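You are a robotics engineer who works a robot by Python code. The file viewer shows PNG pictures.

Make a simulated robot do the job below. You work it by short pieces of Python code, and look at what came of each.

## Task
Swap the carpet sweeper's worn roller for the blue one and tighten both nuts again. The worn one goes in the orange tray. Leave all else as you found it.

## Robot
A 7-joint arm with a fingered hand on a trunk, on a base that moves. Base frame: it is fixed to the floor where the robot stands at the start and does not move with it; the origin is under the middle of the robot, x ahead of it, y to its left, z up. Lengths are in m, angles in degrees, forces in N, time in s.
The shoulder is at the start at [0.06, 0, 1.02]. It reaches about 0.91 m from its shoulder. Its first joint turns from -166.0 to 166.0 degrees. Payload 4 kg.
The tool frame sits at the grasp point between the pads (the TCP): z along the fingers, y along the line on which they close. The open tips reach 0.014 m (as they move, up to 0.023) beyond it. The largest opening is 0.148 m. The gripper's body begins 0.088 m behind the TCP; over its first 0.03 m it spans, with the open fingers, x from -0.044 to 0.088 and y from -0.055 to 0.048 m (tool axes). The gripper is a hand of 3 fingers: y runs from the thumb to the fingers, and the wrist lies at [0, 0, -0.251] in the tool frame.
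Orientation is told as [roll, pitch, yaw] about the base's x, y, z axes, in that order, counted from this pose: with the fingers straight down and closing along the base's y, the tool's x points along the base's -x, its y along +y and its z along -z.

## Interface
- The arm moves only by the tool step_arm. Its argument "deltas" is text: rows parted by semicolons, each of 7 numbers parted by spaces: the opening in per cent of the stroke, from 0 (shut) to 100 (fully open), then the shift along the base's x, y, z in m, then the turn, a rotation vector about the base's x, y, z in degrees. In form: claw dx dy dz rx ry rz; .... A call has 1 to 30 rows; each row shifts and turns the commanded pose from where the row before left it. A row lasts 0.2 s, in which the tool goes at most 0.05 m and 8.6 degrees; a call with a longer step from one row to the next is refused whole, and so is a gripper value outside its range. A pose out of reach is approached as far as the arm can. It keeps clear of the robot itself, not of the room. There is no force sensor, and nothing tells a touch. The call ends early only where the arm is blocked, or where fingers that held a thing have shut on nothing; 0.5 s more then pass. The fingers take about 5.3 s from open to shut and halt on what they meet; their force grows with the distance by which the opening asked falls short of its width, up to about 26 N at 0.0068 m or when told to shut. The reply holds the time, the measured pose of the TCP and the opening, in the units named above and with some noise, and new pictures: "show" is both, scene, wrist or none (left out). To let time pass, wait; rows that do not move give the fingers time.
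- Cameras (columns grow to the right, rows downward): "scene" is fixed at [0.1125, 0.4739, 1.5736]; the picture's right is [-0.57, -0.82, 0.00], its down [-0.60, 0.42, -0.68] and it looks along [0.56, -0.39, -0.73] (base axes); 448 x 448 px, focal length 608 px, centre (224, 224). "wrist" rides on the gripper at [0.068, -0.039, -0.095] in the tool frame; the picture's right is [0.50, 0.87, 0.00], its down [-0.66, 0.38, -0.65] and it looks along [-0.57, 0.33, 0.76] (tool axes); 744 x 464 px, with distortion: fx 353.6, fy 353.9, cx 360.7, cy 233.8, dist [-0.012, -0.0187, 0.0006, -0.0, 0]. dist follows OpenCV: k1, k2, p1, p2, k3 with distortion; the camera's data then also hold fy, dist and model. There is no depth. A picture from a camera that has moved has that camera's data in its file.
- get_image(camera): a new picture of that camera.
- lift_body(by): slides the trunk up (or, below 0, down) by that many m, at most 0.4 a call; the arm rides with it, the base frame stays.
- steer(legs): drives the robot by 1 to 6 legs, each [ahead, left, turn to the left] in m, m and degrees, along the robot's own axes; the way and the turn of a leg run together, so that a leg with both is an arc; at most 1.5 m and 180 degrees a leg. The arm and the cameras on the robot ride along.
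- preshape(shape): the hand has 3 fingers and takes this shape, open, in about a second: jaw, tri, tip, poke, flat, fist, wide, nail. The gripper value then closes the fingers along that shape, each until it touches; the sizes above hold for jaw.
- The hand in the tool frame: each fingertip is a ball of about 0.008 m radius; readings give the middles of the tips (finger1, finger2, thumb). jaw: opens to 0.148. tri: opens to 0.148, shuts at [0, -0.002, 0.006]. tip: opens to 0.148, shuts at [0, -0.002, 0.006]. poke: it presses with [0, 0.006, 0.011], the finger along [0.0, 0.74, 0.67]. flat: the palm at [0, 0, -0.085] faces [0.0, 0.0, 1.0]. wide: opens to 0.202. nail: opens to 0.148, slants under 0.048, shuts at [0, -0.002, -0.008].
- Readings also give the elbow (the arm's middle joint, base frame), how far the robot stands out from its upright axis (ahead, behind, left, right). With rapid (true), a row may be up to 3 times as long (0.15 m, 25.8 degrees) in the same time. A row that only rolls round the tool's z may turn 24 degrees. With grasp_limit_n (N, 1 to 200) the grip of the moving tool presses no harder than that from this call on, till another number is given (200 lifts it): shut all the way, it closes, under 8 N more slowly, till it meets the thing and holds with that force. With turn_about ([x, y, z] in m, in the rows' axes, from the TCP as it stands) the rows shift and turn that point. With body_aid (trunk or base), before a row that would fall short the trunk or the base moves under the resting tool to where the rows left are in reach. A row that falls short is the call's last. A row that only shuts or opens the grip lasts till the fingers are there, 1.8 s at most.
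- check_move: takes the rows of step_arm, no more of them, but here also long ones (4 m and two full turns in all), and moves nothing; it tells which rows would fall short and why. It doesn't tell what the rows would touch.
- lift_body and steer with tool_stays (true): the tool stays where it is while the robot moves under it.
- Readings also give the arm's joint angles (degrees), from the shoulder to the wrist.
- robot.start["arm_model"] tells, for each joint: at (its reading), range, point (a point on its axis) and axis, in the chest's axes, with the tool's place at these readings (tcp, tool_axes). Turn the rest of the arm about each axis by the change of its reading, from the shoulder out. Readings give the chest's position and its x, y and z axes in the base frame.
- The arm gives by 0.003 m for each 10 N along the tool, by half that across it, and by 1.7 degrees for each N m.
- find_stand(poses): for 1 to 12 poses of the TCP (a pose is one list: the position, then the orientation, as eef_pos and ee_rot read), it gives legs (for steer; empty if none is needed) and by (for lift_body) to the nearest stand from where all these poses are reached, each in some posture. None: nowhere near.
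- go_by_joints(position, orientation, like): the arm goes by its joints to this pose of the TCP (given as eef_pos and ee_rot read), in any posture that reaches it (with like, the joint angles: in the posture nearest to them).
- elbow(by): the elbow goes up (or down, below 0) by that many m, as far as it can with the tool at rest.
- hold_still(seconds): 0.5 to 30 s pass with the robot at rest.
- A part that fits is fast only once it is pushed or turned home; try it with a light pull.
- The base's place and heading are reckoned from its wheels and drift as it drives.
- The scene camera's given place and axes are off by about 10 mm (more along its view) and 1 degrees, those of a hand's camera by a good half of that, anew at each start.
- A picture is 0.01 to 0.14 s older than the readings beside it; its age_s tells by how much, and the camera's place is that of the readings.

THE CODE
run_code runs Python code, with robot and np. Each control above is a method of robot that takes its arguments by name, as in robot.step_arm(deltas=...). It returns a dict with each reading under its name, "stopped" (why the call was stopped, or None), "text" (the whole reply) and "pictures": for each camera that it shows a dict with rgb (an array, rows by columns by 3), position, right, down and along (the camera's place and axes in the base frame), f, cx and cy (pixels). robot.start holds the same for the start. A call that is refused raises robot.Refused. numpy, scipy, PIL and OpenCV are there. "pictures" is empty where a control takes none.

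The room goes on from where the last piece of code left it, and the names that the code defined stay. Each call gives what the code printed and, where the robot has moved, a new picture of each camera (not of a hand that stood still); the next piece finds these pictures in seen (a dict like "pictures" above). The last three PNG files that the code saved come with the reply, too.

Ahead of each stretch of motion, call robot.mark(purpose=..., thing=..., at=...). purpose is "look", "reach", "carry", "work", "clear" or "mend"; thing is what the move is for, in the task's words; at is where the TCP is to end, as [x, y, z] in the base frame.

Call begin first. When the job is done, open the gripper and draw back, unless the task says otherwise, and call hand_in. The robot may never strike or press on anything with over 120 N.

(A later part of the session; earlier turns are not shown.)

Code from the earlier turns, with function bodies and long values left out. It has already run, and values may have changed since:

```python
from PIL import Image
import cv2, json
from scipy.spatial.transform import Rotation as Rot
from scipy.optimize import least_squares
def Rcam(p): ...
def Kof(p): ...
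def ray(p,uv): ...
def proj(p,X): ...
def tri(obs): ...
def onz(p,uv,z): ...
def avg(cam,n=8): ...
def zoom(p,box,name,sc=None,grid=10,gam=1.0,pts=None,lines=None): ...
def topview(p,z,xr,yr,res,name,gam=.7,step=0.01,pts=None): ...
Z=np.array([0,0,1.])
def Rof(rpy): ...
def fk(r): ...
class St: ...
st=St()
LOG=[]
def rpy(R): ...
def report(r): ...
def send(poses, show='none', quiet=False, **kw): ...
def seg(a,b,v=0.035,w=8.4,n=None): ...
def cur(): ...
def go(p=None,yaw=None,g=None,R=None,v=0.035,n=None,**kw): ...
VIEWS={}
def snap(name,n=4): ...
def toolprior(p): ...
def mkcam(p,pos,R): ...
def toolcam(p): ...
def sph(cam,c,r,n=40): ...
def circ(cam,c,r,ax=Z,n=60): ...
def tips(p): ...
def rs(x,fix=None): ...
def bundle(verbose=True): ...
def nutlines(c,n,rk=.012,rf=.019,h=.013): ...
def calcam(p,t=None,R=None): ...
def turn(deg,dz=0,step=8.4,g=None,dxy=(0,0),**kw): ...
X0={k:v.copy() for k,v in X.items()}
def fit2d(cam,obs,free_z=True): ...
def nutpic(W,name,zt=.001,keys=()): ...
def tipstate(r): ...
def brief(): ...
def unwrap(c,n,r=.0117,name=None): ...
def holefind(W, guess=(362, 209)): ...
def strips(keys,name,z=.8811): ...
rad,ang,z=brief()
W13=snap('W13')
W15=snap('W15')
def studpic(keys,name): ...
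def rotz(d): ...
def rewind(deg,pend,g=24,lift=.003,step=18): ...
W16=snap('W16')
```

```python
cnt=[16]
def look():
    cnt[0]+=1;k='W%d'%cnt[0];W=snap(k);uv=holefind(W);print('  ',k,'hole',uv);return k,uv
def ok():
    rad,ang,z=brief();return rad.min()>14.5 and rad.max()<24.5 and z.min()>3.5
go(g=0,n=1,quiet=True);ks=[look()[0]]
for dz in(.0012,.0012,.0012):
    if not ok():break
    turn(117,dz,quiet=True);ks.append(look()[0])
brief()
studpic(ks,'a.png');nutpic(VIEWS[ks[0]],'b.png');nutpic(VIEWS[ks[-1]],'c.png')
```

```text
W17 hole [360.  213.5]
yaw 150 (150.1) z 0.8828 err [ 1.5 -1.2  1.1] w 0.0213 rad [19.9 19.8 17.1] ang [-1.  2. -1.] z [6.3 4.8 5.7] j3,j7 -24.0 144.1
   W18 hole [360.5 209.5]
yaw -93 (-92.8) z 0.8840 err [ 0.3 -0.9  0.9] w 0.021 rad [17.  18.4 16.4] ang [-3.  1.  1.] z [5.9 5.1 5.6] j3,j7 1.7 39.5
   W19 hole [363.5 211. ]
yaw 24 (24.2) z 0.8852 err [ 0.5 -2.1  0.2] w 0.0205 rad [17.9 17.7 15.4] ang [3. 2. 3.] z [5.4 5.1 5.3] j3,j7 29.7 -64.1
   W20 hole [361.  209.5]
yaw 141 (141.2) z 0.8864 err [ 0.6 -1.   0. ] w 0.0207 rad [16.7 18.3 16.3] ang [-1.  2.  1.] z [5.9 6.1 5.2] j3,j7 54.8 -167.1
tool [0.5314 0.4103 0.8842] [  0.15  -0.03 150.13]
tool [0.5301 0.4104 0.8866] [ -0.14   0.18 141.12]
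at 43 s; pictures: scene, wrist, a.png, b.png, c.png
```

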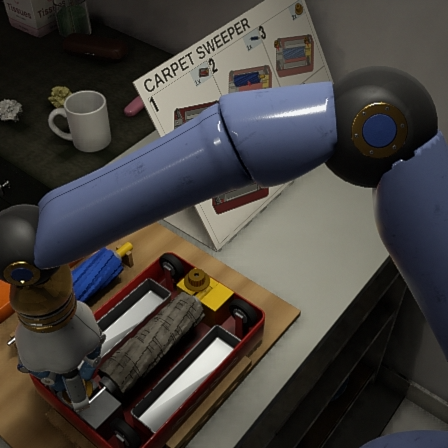

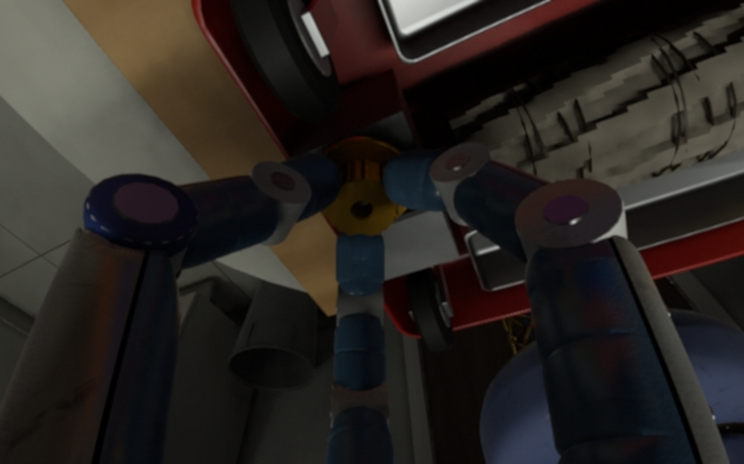

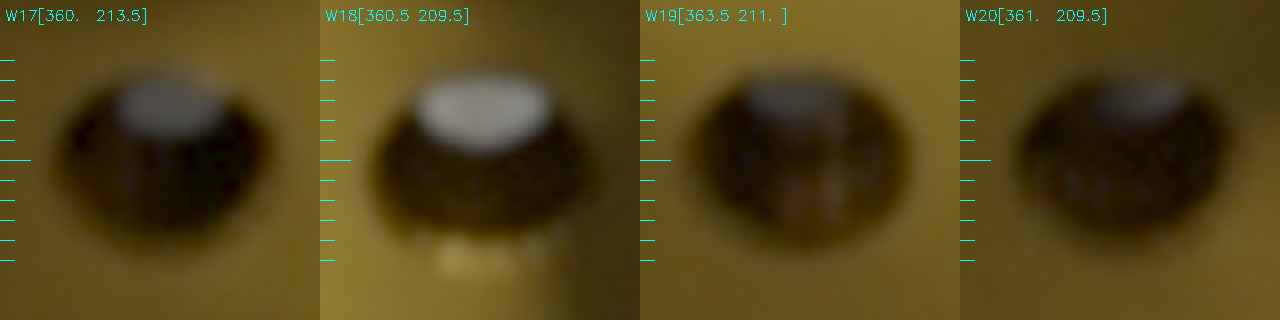

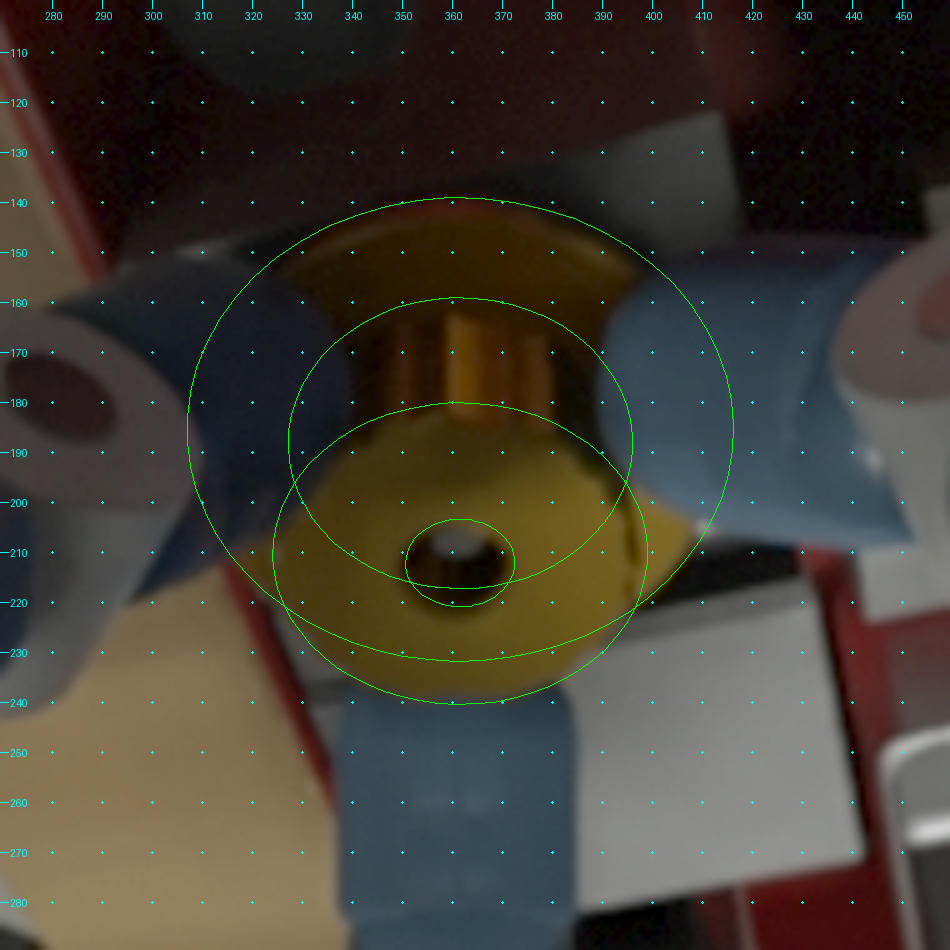

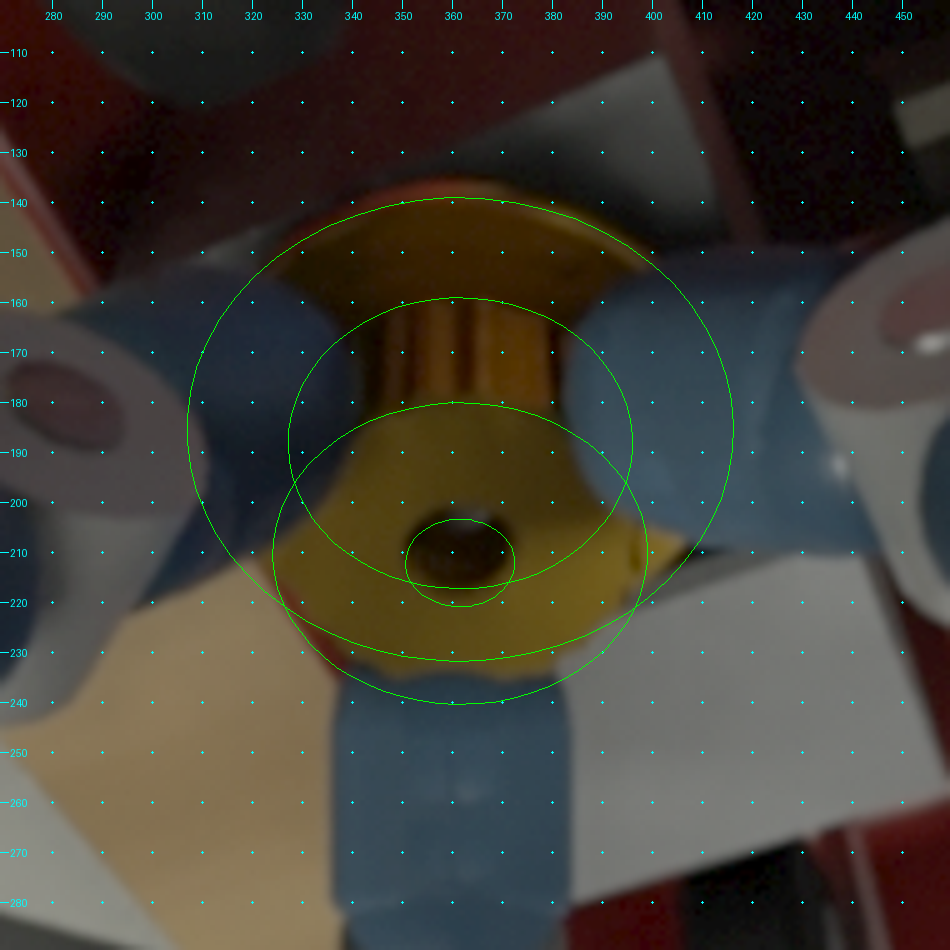

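```python
zoom(VIEWS['W6'],(260,40,500,360),'a.png',gam=.55,sc=4)
zoom(VIEWS['W20'],(260,40,500,360),'b.png',gam=.55,sc=4)
A=np.hstack([cv2.resize((255*(VIEWS[k]['scene']['rgb'][340:448,20:160]/255.)**.6).astype(np.uint8),None,fx=5,fy=5,interpolation=cv2.INTER_CUBIC) for k in('W17','W20')])
B=np.hstack([cv2.resize((255*(VIEWS[k]['scene']['rgb'][340:448,20:160]/255.)**.6).astype(np.uint8),None,fx=5,fy=5,interpolation=cv2.INTER_CUBIC) for k in('W11','W18')])
Image.fromarray(np.vstack([A,B])).save('c.png')
def sshift(a,b,box):
    x0,y0,x1,y1=box;f=lambda p:cv2.cvtColor(p['rgb'],cv2.COLOR_RGB2GRAY).astype(np.float32)
    M=np.float32([[1,0,x0],[0,1,y0]])
    cc,M=cv2.findTransformECC(f(a)[y0:y1,x0:x1],f(b),M,cv2.MOTION_TRANSLATION,(3,100,1e-5),None,1)
    return np.round([M[0,2]-x0,M[1,2]-y0,cc],2)
for k in('W9','W11','W15','W16','W17','W18','W19','W20'):print(k,sshift(VIEWS['W8']['scene'],VIEWS[k]['scene'],(125,400,175,444)),sshift(VIEWS['W8']['scene'],VIEWS[k]['scene'],(205,335,265,380)))
```

```text
W9 [ 0.01 -0.03  1.  ] [ 0.02 -0.02  1.  ]
W11 [-0.03 -0.    1.  ] [ 0.01 -0.02  1.  ]
W15 [ 0.11 -0.16  0.99] [ 0.17 -0.14  1.  ]
W16 [ 0.12 -0.13  1.  ] [ 0.15 -0.07  1.  ]
W17 [ 0.12 -0.12  1.  ] [ 0.15 -0.07  1.  ]
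W18 [ 0.15 -0.14  1.  ] [ 0.14 -0.08  1.  ]
W19 [ 0.19 -0.19  1.  ] [ 0.14 -0.09  1.  ]
W20 [0.29 0.02 0.99] [ 0.2  -0.13  1.  ]
at 43 s; pictures: a.png, b.png, c.png
```

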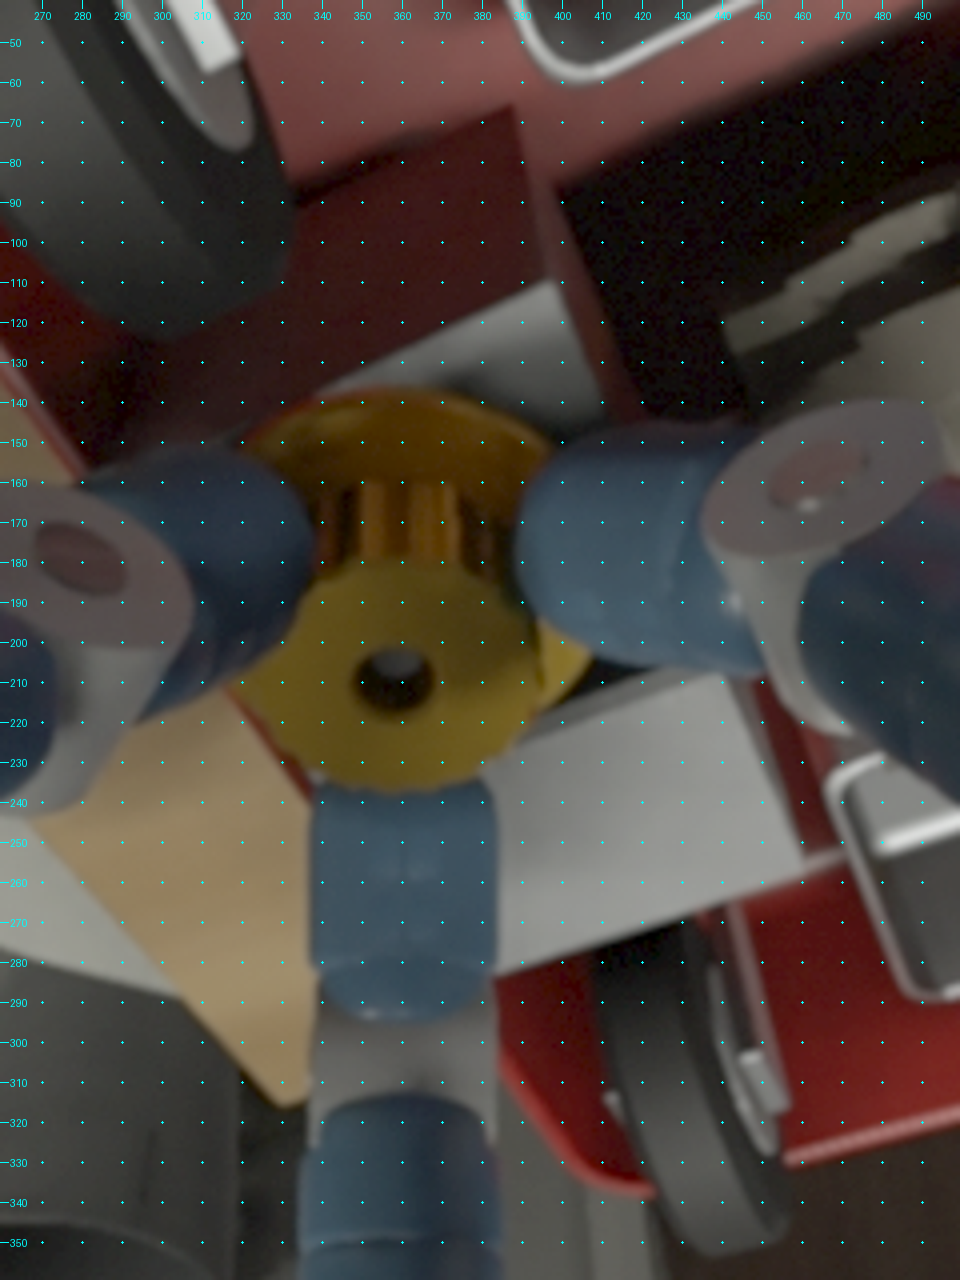

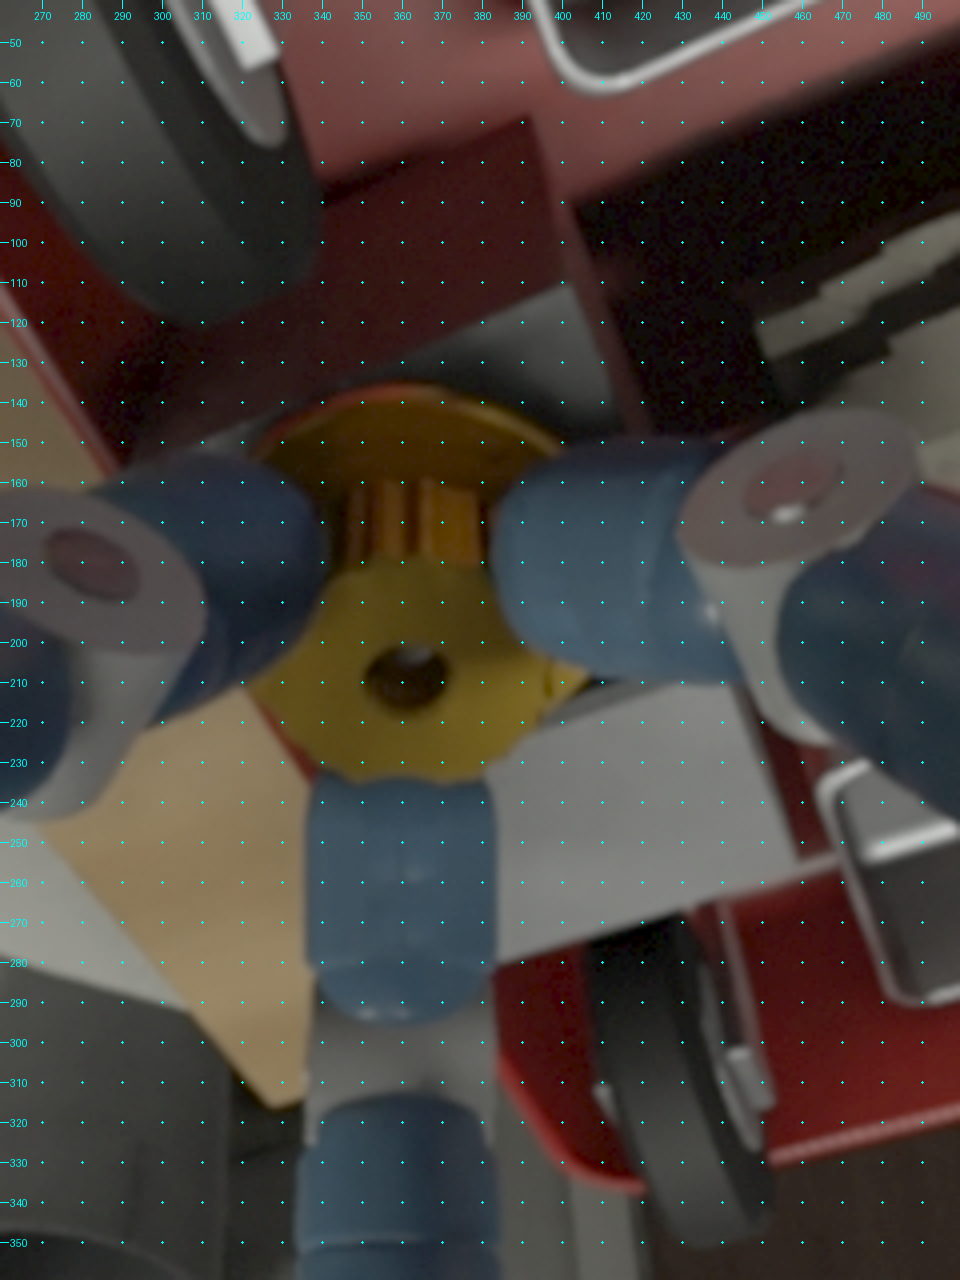

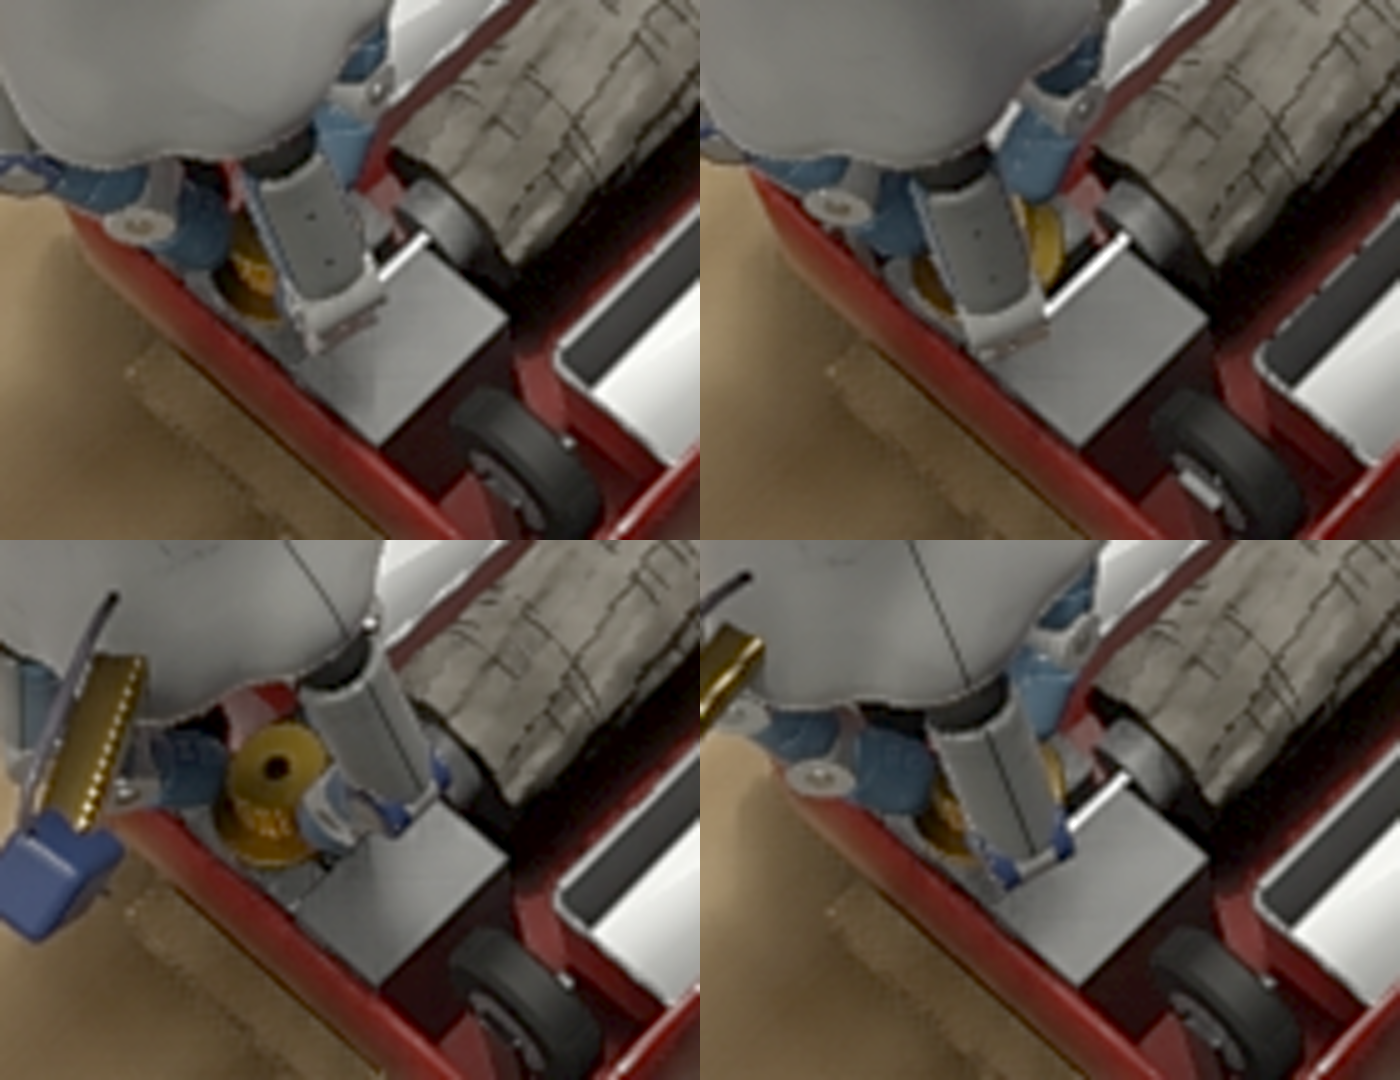

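```python
go(st.p+[0,0,.003],n=2,quiet=True);brief();k,uv=look()
studpic(['W20',k],'a.png');nutpic(VIEWS[k],'b.png')
print(sshift(VIEWS['W8']['scene'],VIEWS[k]['scene'],(125,400,175,444)))
```

```text
yaw 141 (140.9) z 0.8894 err [ 0.3 -0.7 -0.7] w 0.021 rad [16.7 18.3 15.2] ang [-1.  2.  0.] z [5.9 6.1 4.9] j3,j7 54.9 -167.1
   W21 hole [362. 209.]
tool [0.5304 0.4112 0.8885] [ -0.17   0.22 140.96]
[ 0.37 -0.45  0.99]
at 44 s; pictures: scene, wrist, a.png, b.png
```

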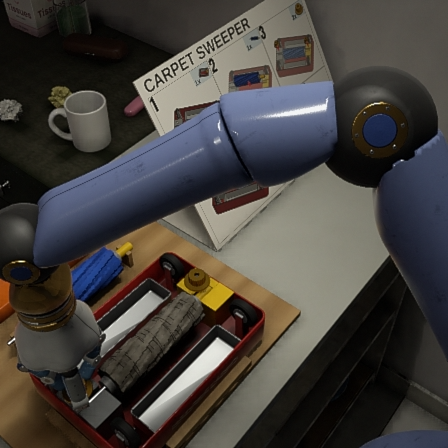

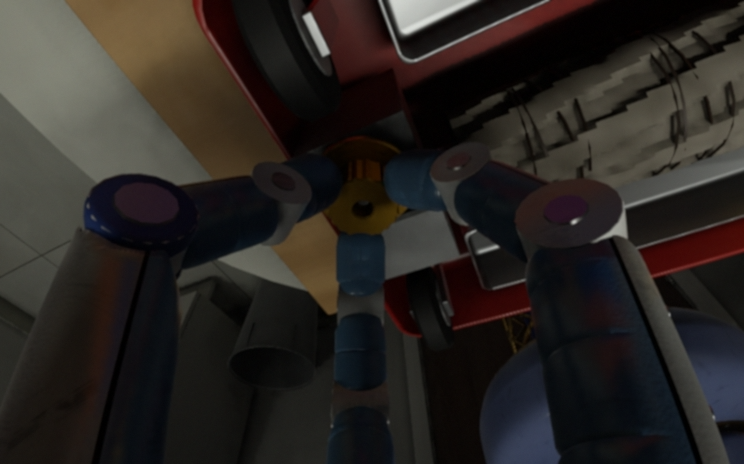

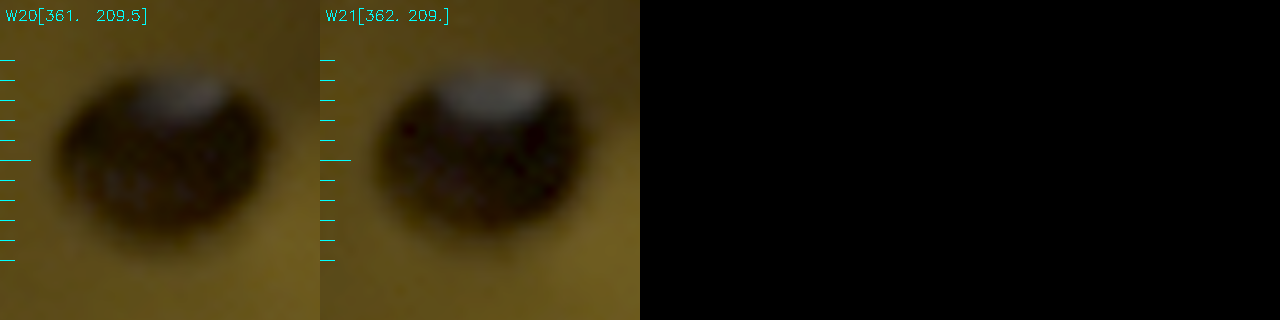

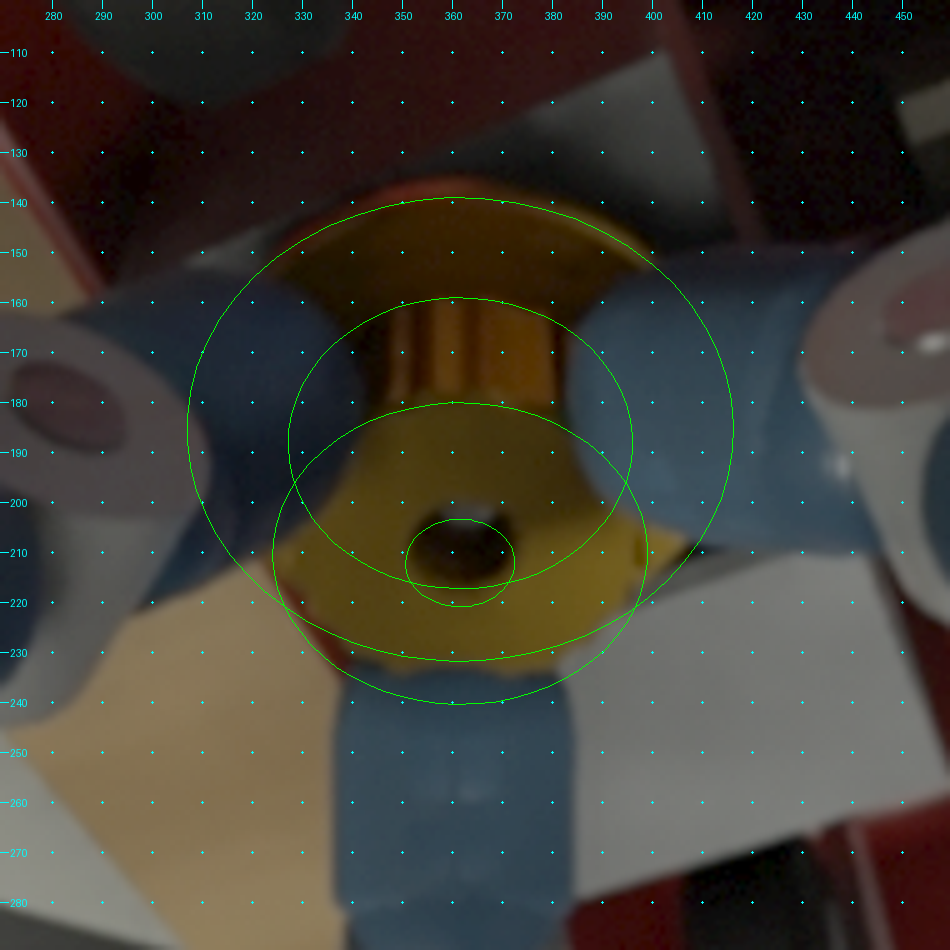

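```python
go(st.p-[0,0,.0045],n=1,quiet=True)
rewind(-354,[0.5302,0.4113,0.8841]);brief();k,uv=look();nutpic(VIEWS[k],'b.png')
assert np.linalg.norm(uv-[361.5,212])<6
go(g=0,n=1,quiet=True);ks=[look()[0]]
for dz in(.0013,.0012,.0008):
    if not ok():break
    turn(118,dz,quiet=True);ks.append(look()[0])
brief()
studpic(ks,'a.png');nutpic(VIEWS[ks[-1]],'c.png')
```

```text
yaw 147 (147.3) z 0.8841 err [ 0.3 -0.8  1. ] w 0.0355 rad [25.6 25.5 24.6] ang [ 1. -1. -1.] z [6.3 5.7 5.3] j3,j7 -24.2 146.7
   W22 hole [359. 211.]
tool [0.5306 0.4108 0.885 ] [ -0.07  -0.16 147.25]
   W23 hole [358.5 212. ]
yaw 147 (147.2) z 0.8841 err [ 0.7 -1.   1.2] w 0.0207 rad [18.5 18.5 16.9] ang [ 1.  2. -2.] z [5.5 6.3 5.7] j3,j7 -24.3 146.8
   W24 hole [361. 209.]
yaw -95 (-94.7) z 0.8854 err [-0.   0.1  0.3] w 0.0205 rad [17.4 17.2 16.9] ang [-1.  1. -2.] z [4.6 4.9 5.7] j3,j7 3.7 42.4
   W25 hole [361.5 208.5]
yaw 23 (23.6) z 0.8866 err [-0.   0.1  1.1] w 0.0199 rad [18.6 16.9 18.1] ang [-3.  3.  1.] z [6.4 5.8 6.4] j3,j7 29.2 -63.3
   W26 hole [358.5 209.5]
yaw 141 (141.5) z 0.8874 err [ 0.6 -1.4  0.5] w 0.0204 rad [17.1 18.8 17.2] ang [-4.  4.  2.] z [5.1 5.4 5.7] j3,j7 54.6 -167.9
tool [0.5308 0.4098 0.8881] [ -0.     0.24 141.57]
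at 61 s; pictures: scene, wrist, b.png, a.png, c.png
```

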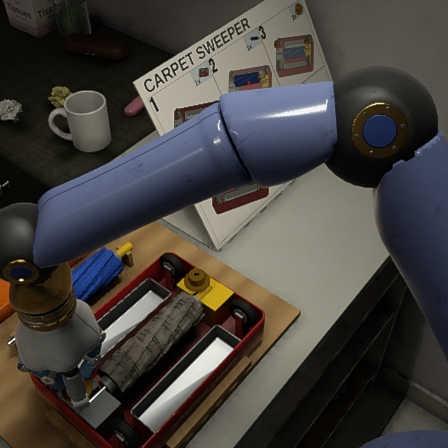

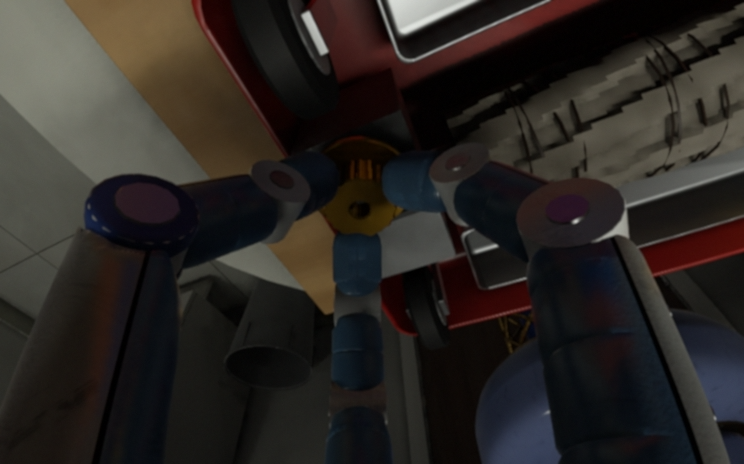

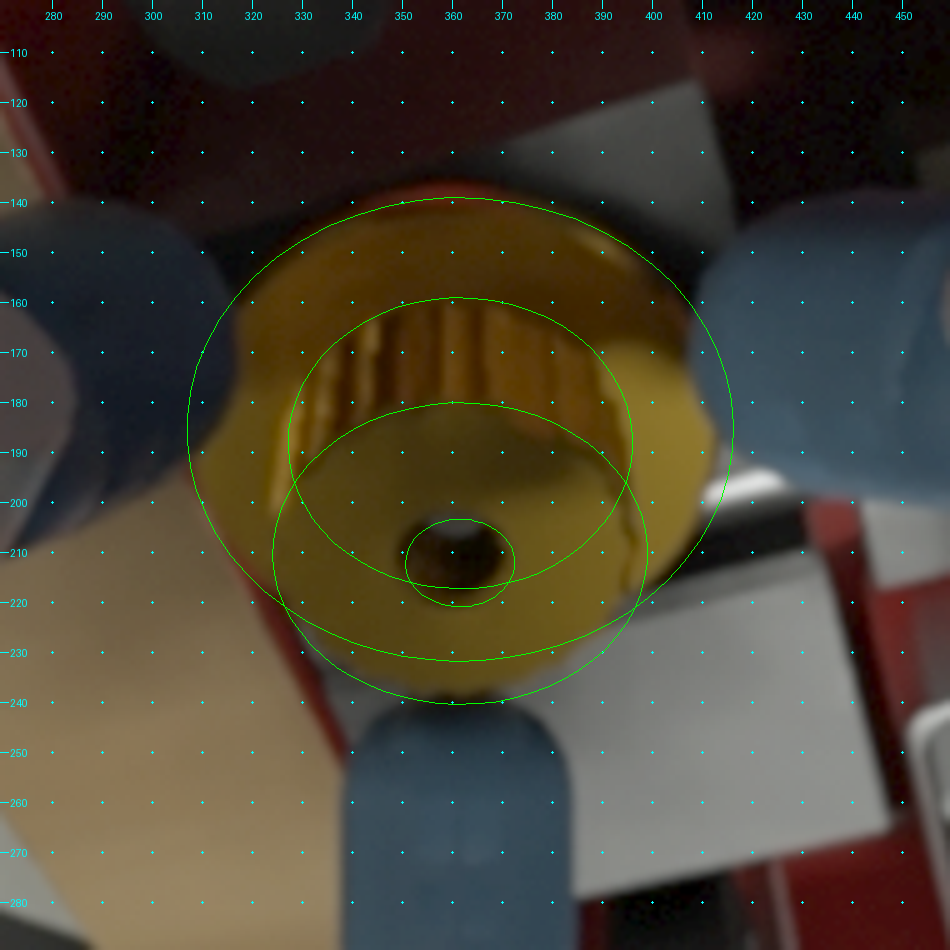

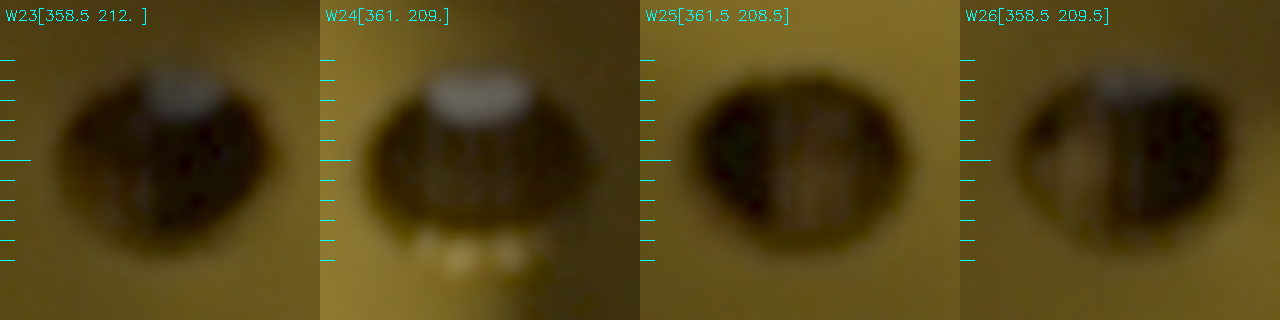

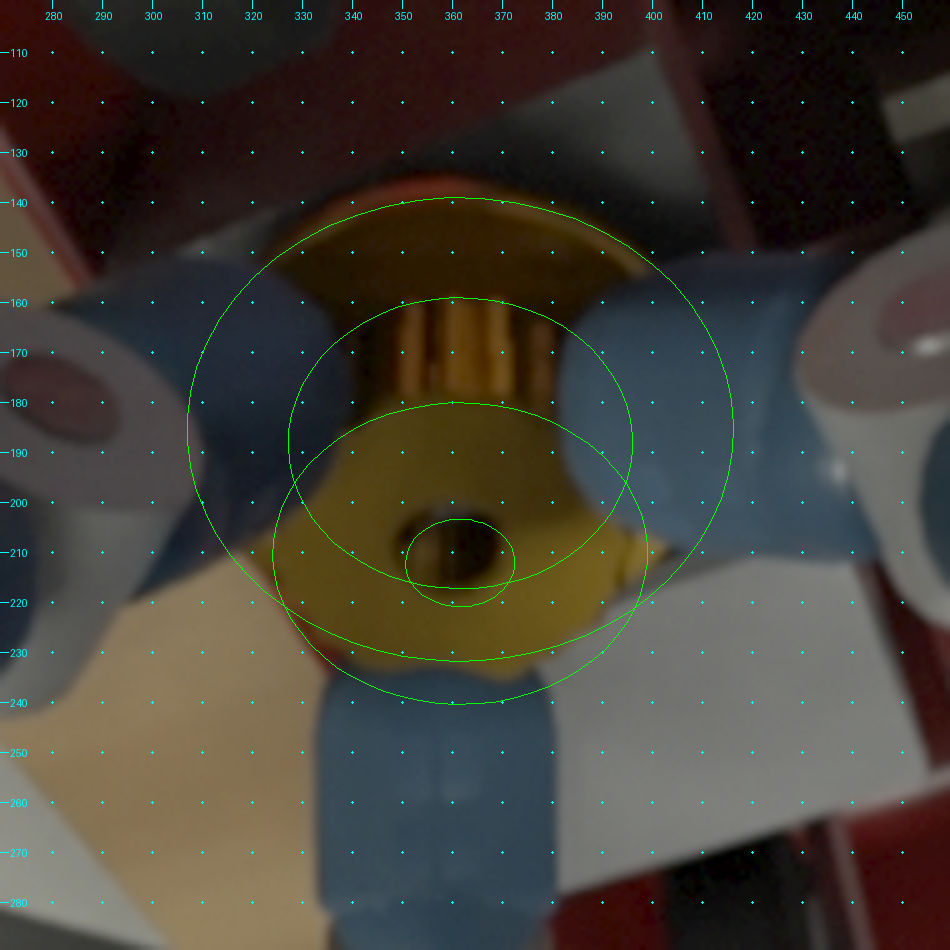

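```python
go(st.p+[0,0,.003],n=2,quiet=True);brief();k,uv=look()
studpic(['W26',k],'a.png');nutpic(VIEWS[k],'b.png')
for kk in('W22','W24','W25','W26',k):print(kk,sshift(VIEWS['W8']['scene'],VIEWS[kk]['scene'],(125,400,175,444)))
print('wrist shift of the wheel',sshift(VIEWS['W26'],VIEWS[k],(270,10,360,110)),'earlier',sshift(VIEWS['W20'],VIEWS['W21'],(270,10,360,110)))
print('wrist shift of the block',sshift(VIEWS['W26'],VIEWS[k],(392,240,500,340)),'earlier',sshift(VIEWS['W20'],VIEWS['W21'],(392,240,500,340)))
```

```text
yaw 141 (141.4) z 0.8904 err [ 0.4 -0.9  0.9] w 0.0204 rad [17.1 17.9 17.2] ang [-4.  6.  2.] z [5.1 5.3 5.7] j3,j7 54.8 -168.0
   W27 hole [358.5 208.5]
tool [0.53   0.4105 0.8913] [  0.03   0.22 141.44]
W22 [ 0.24 -0.    0.99]
W24 [ 0.32 -0.03  0.99]
W25 [ 0.17 -0.2   1.  ]
W26 [ 0.1  -0.25  0.99]
W27 [ 0.08 -1.14  0.99]
wrist shift of the wheel [-0.48 -0.15  1.  ] earlier [ 1.09 -0.03  1.  ]
wrist shift of the block [-0.44 -0.75  1.  ] earlier [ 0.23 -0.82  1.  ]
at 62 s; pictures: scene, wrist, a.png, b.png
```

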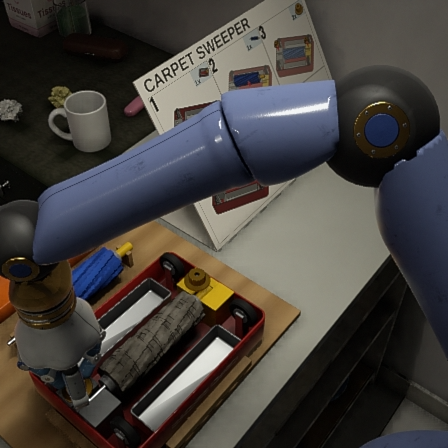

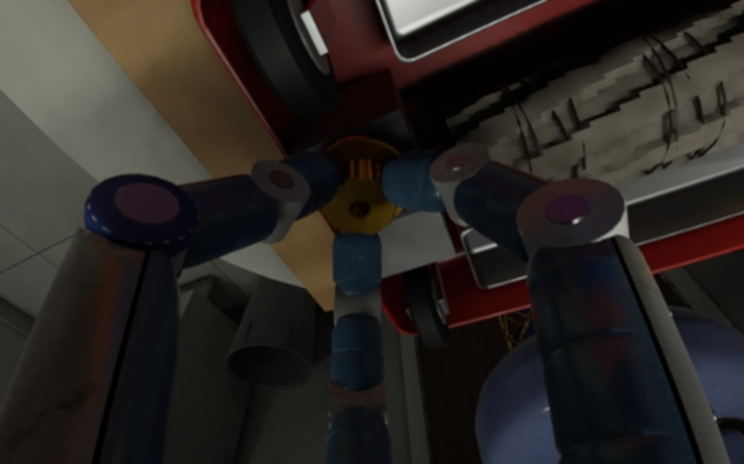

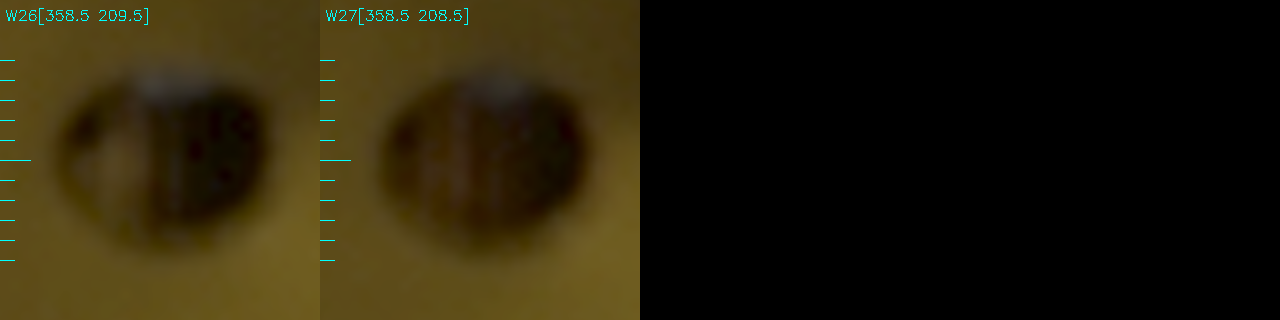

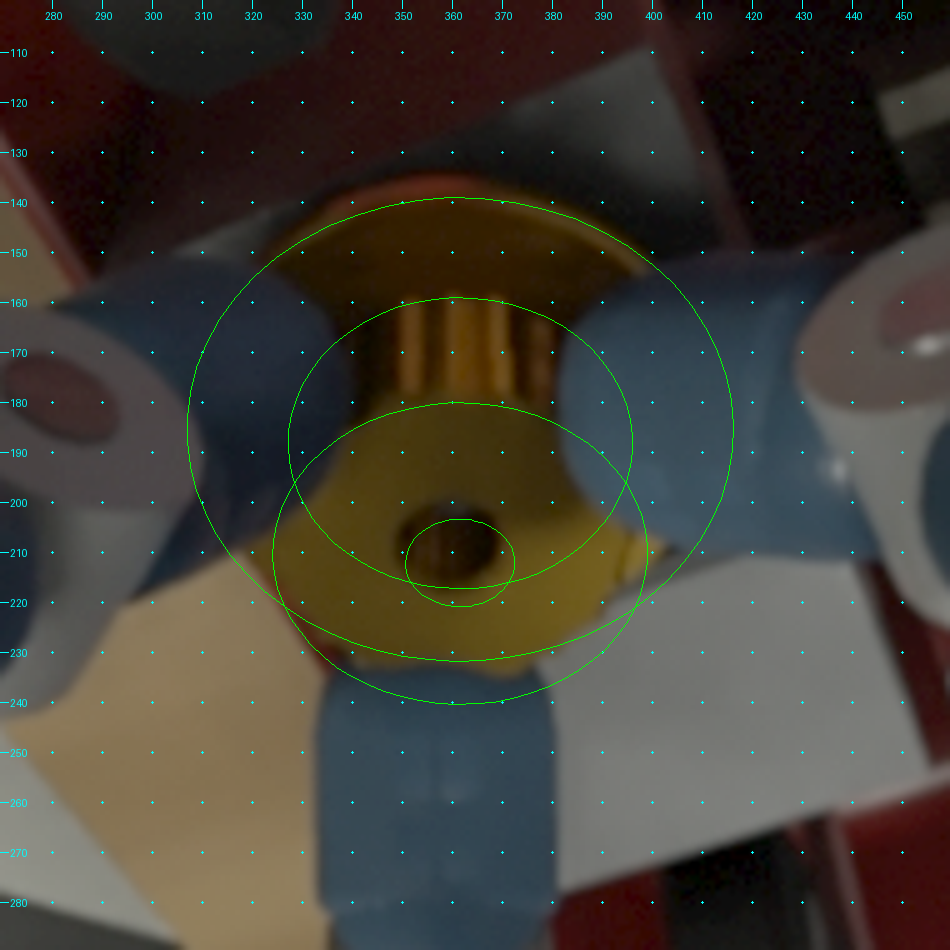

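```python
go(st.p-[0,0,.0042],n=1,quiet=True)
rewind(-354,[0.5304,0.4116,0.8855]);brief();k,uv=look();nutpic(VIEWS[k],'b.png')
studpic(['W5','W16','W22',k],'a.png')
print(sshift(VIEWS['W8']['scene'],VIEWS[k]['scene'],(125,400,175,444)))
print('block',sshift(VIEWS['W22'],VIEWS[k],(392,215,450,280)),sshift(VIEWS['W22'],VIEWS[k],(385,100,425,135)),'nut',sshift(VIEWS['W22'],VIEWS[k],(325,195,395,238)))
```

```text
yaw 147 (147.0) z 0.8855 err [ 2.  -2.1  3.2] w 0.0345 rad [25.6 25.4 24.9] ang [ 1.  0. -0.] z [6.3 6.3 5.6] j3,j7 -22.1 147.9
   W28 hole [356. 209.]
tool [0.5318 0.4097 0.8886] [ -0.03  -0.26 146.98]
[-0.04  0.01  1.  ]
block [-3.41 -3.44  0.99] [-3.8  -1.63  0.99] nut [-2.54 -2.59  0.95]
at 68 s; pictures: scene, wrist, b.png, a.png
```

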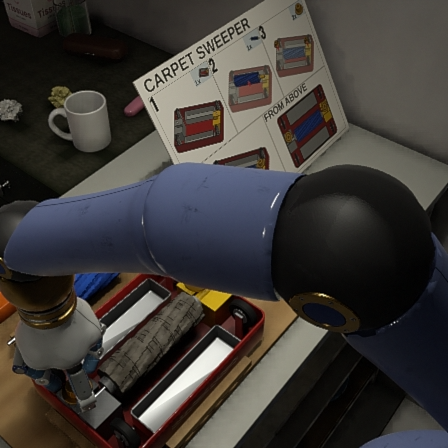

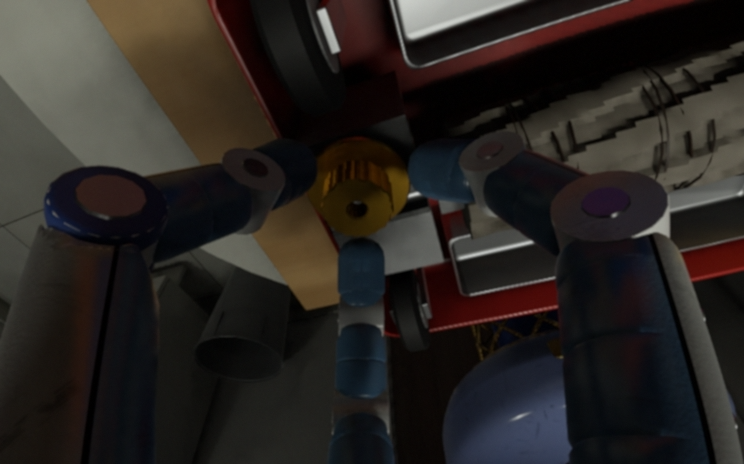

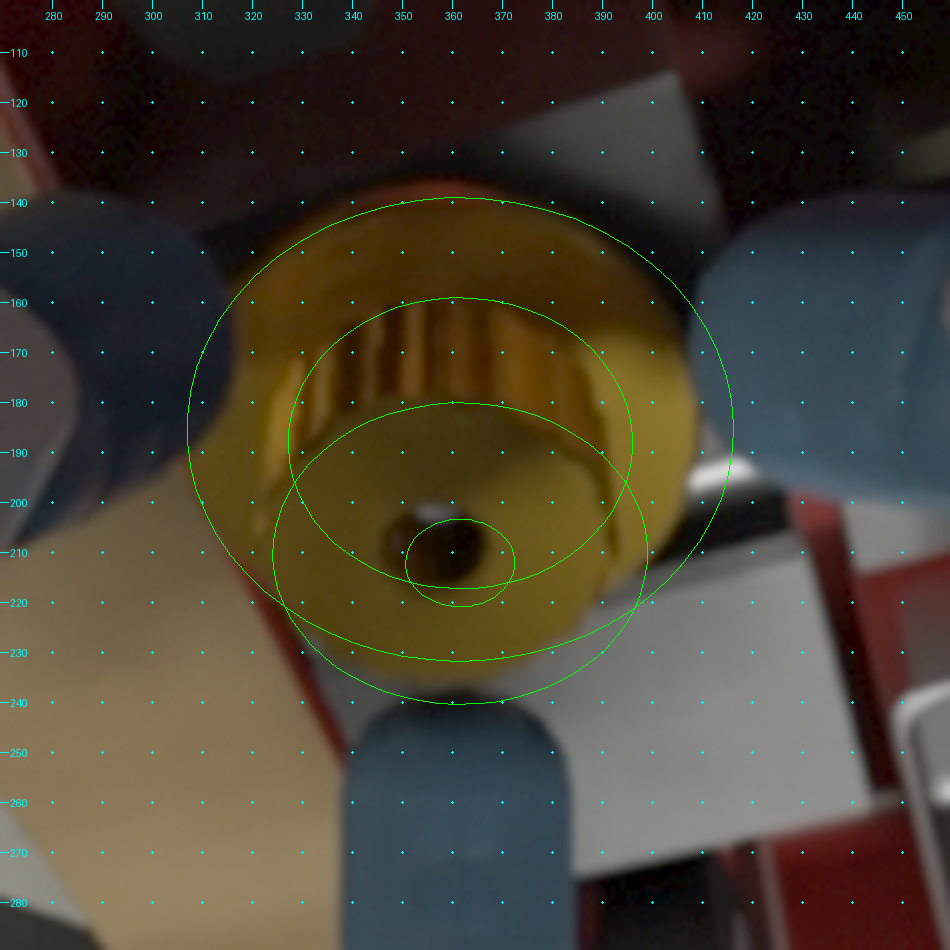

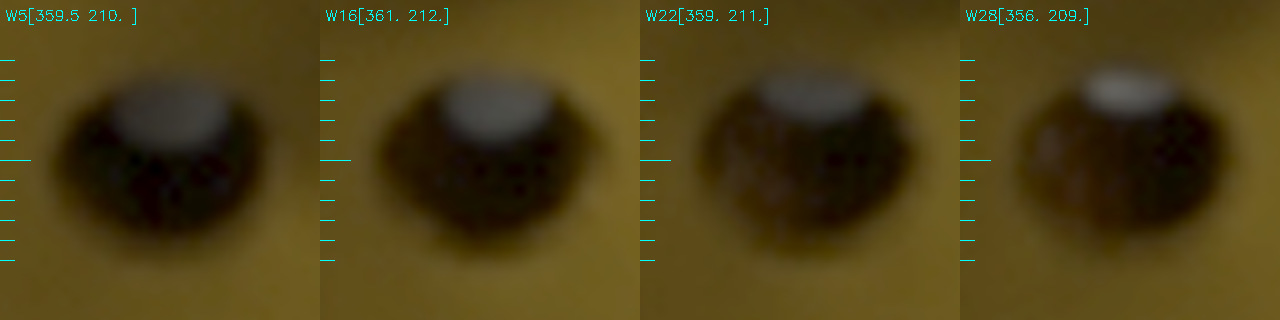

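```python
from scipy.ndimage import map_coordinates as mc
def edgeline(W,a,b,half=4,ch=None):
    g=W['rgb'].astype(float);g=g[...,2] if ch is None else ch(g)
    a=np.array(a,float);b=np.array(b,float);d=(b-a)/np.linalg.norm(b-a);nn=np.array([-d[1],d[0]]);P=[]
    ss=np.arange(-half,half+.01,.1)
    for t in np.linspace(0,1,15):
        q=a+(b-a)*t;pr=np.mean([mc(g,(q+d*e+np.outer(ss,nn))[:,::-1].T,order=3) for e in(-1,0,1)],0);gr=np.abs(np.gradient(pr));w=np.maximum(gr-.6*gr.max(),0);P.append(q+nn*(w@ss)/w.sum())
    return np.array(P)
Vs=(X0['g_fi']-X0['g_ni']+X0['g_fo']-X0['g_no']+X0['y_fi']-X0['y_ni']+X0['y_fo']-X0['y_no']);Us=X0['g_ni']+X0['g_fi']-X0['y_ni']-X0['y_fi']
print(np.degrees(np.arctan2(Vs[1],Vs[0])),np.degrees(np.arctan2(Us[1],Us[0]))-90)
E={'W5':[((365,124),(392,112.5)),((401,117),(408,137)),((443,212),(457,247)),((390,282),(440,263.5))],
'W16':[((385,128),(410,121)),((416,124),(419,142)),((435,225),(443,262)),((390,281),(438,271))],
'W22':[((380,124),(404,117)),((410.5,120),(414,138)),((436,219),(446,258)),((390,278),(440,267))],
'W28':[((378,122),(400,115)),((406.5,118),(411,138)),((432.5,215),(442,253)),((390,274),(425,265.5))]}
L3=[('g_fi','g_fo'),('g_fi','g_ni'),('g_fi','g_ni'),('g_ni','g_no')]
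for k,es in E.items():
    W=VIEWS[k];c=calcam(W);pts=[edgeline(W,*e) for e in es];n0=X0['nutG']
    Q=[np.array([onz(c,q,.8652) for q in P]) for P in pts]
    def rs(x):
        T=lambda q:rotz(x[2])@(q-n0)+n0+[x[0],x[1],0];o=[]
        for q,(a,b) in zip(Q,L3):
            A,B=T(X0[a]),T(X0[b]);o+=list(np.cross(q-A,(B-A)/np.linalg.norm(B-A))[:,2]*1000)
        return o
    s=least_squares(rs,[0,0,0],x_scale=[.001,.001,1]);ax=n0+[s.x[0],s.x[1],0];uv=holefind(W)
    p0,p1=proj(c,[ax,ax+.001*Z]);print(k,s.x,np.std(s.fun).round(2),'axis',ax[:2],'hole',uv,p0.round(1),'rise',((uv[1]-p0[1])/(p1[1]-p0[1])).round(2))
for p,R,g,r in LOG[-8:]:print(r['time_s'],p,(np.array(r['eef_pos'])-p).round(4),(fk(r)[0]-p).round(4),r['chest position'],r['trunk travel left (down, up)'])
print(st.r['text'])
```

```text
16.714396799226687 16.86000385490486
W5 [-0.0006  0.0003  0.3315] 0.13 axis [0.5233 0.4117] hole [359.5 210. ] [359.3 211.3] rise -0.71
W16 [ 0.0057 -0.0001 -0.4225] 0.17 axis [0.5296 0.4113] hole [361. 212.] [360.9 211.6] rise 0.22
W22 [ 0.0059  0.0004 -0.453 ] 0.29 axis [0.5298 0.4118] hole [359. 211.] [358.7 209. ] rise 1.1
W28 [ 0.0059  0.0002 -0.4827] 0.15 axis [0.5298 0.4116] hole [356. 209.] [356.3 205.6] rise 1.97
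49.9 [0.5302 0.4113 0.8841] [ 0.0001 -0.0003  0.0013] [ 0.0005 -0.0013  0.0007] [0.0737, 0.1049, 1.018] [-0.455, 0.135]
51.0 [0.5302 0.4113 0.8841] [ 0.0003 -0.0006  0.0011] [ 0.0011 -0.0013  0.0013] [0.0736, 0.1048, 1.0179] [-0.455, 0.135]
54.6 [0.5302 0.4113 0.8854] [-0.0004  0.0001  0.0002] [0.0004 0.0001 0.0004] [0.0738, 0.1052, 1.0177] [-0.455, 0.135]
58.0 [0.5302 0.4113 0.8866] [-0.0005  0.0005  0.0022] [ 0.0005 -0.0004  0.    ] [0.0735, 0.1051, 1.0177] [-0.455, 0.135]
61.3 [0.5302 0.4113 0.8874] [-0.0001 -0.0012  0.0007] [ 0.0012 -0.0016  0.0002] [0.0739, 0.105, 1.0177] [-0.455, 0.135]
61.9 [0.5302 0.4113 0.8904] [ 0.     -0.0001  0.0016] [ 0.0009 -0.0017  0.0002] [0.0739, 0.1049, 1.0177] [-0.455, 0.135]
62.5 [0.5302 0.4113 0.8862] [ 0.0002 -0.0012  0.0016] [ 0.0006 -0.0004  0.0015] [0.0739, 0.105, 1.0177] [-0.455, 0.135]
68.1 [0.5304 0.4116 0.8855] [ 0.0022 -0.0018  0.0034] [ 0.0018 -0.0025  0.003 ] [0.0737, 0.1048, 1.0184] [-0.455, 0.135]
time_s: 68.1
eef_pos: [0.5326, 0.4098, 0.8889]
ee_rot: [-0.1, -0.3, 147.0]
gripper_width: 0.0345
shape: jaw
fingertips: [[0.022, 0.013, 0.0063], [-0.022, 0.0126, 0.0063], [-0.0001, -0.0249, 0.0056]]
joint angles: [-35.8, 32.6, -22.1, 92.8, 14.2, 57.4, 147.9]
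elbow: [0.2701, 0.2777, 1.2862]
joints allow a turn about the tool's z of: [60.0, -360.0]
trunk travel left (down, up): [-0.455, 0.135]
robot x, y, heading: [0.0706, 0.104, 15.9]
stands out: [0.628, 0.327, 0.339, 0.321]
chest position: [0.0737, 0.1048, 1.0184]
chest axes: [[0.9623, 0.272, -0.0001], [-0.272, 0.9623, -0.0001], [0.0001, 0.0001, 1.0]]
at 68 s; pictures: none, as the robot has not moved
```

```python
import re
def cmdpose():
    o=[]
    for e in(0,.00025,.0005,.00075):
        t=robot.check_move(deltas='%g %g %g %g 0 0 0'%(st.g,e,e,e))['text'];T=np.array(json.loads(re.search(r'\(base frame\): (\[\[.*?\]\])',t).group(1)))
        o.append((T-np.array(st.r['fingertips'])@st.R.T).mean(0)-e)
    return np.mean(o,0)
print(cmdpose(),st.p)
Wt=avg('wrist',4);print(holefind(Wt),Wt['position'],VIEWS['W28']['position'])
```

```text
[0.5304 0.4109 0.8892] [0.5304 0.4116 0.8855]
[356. 209.] [0.6088 0.4059 0.9832] [0.6088 0.4059 0.9832]
at 68 s; pictures: scene, wrist
```

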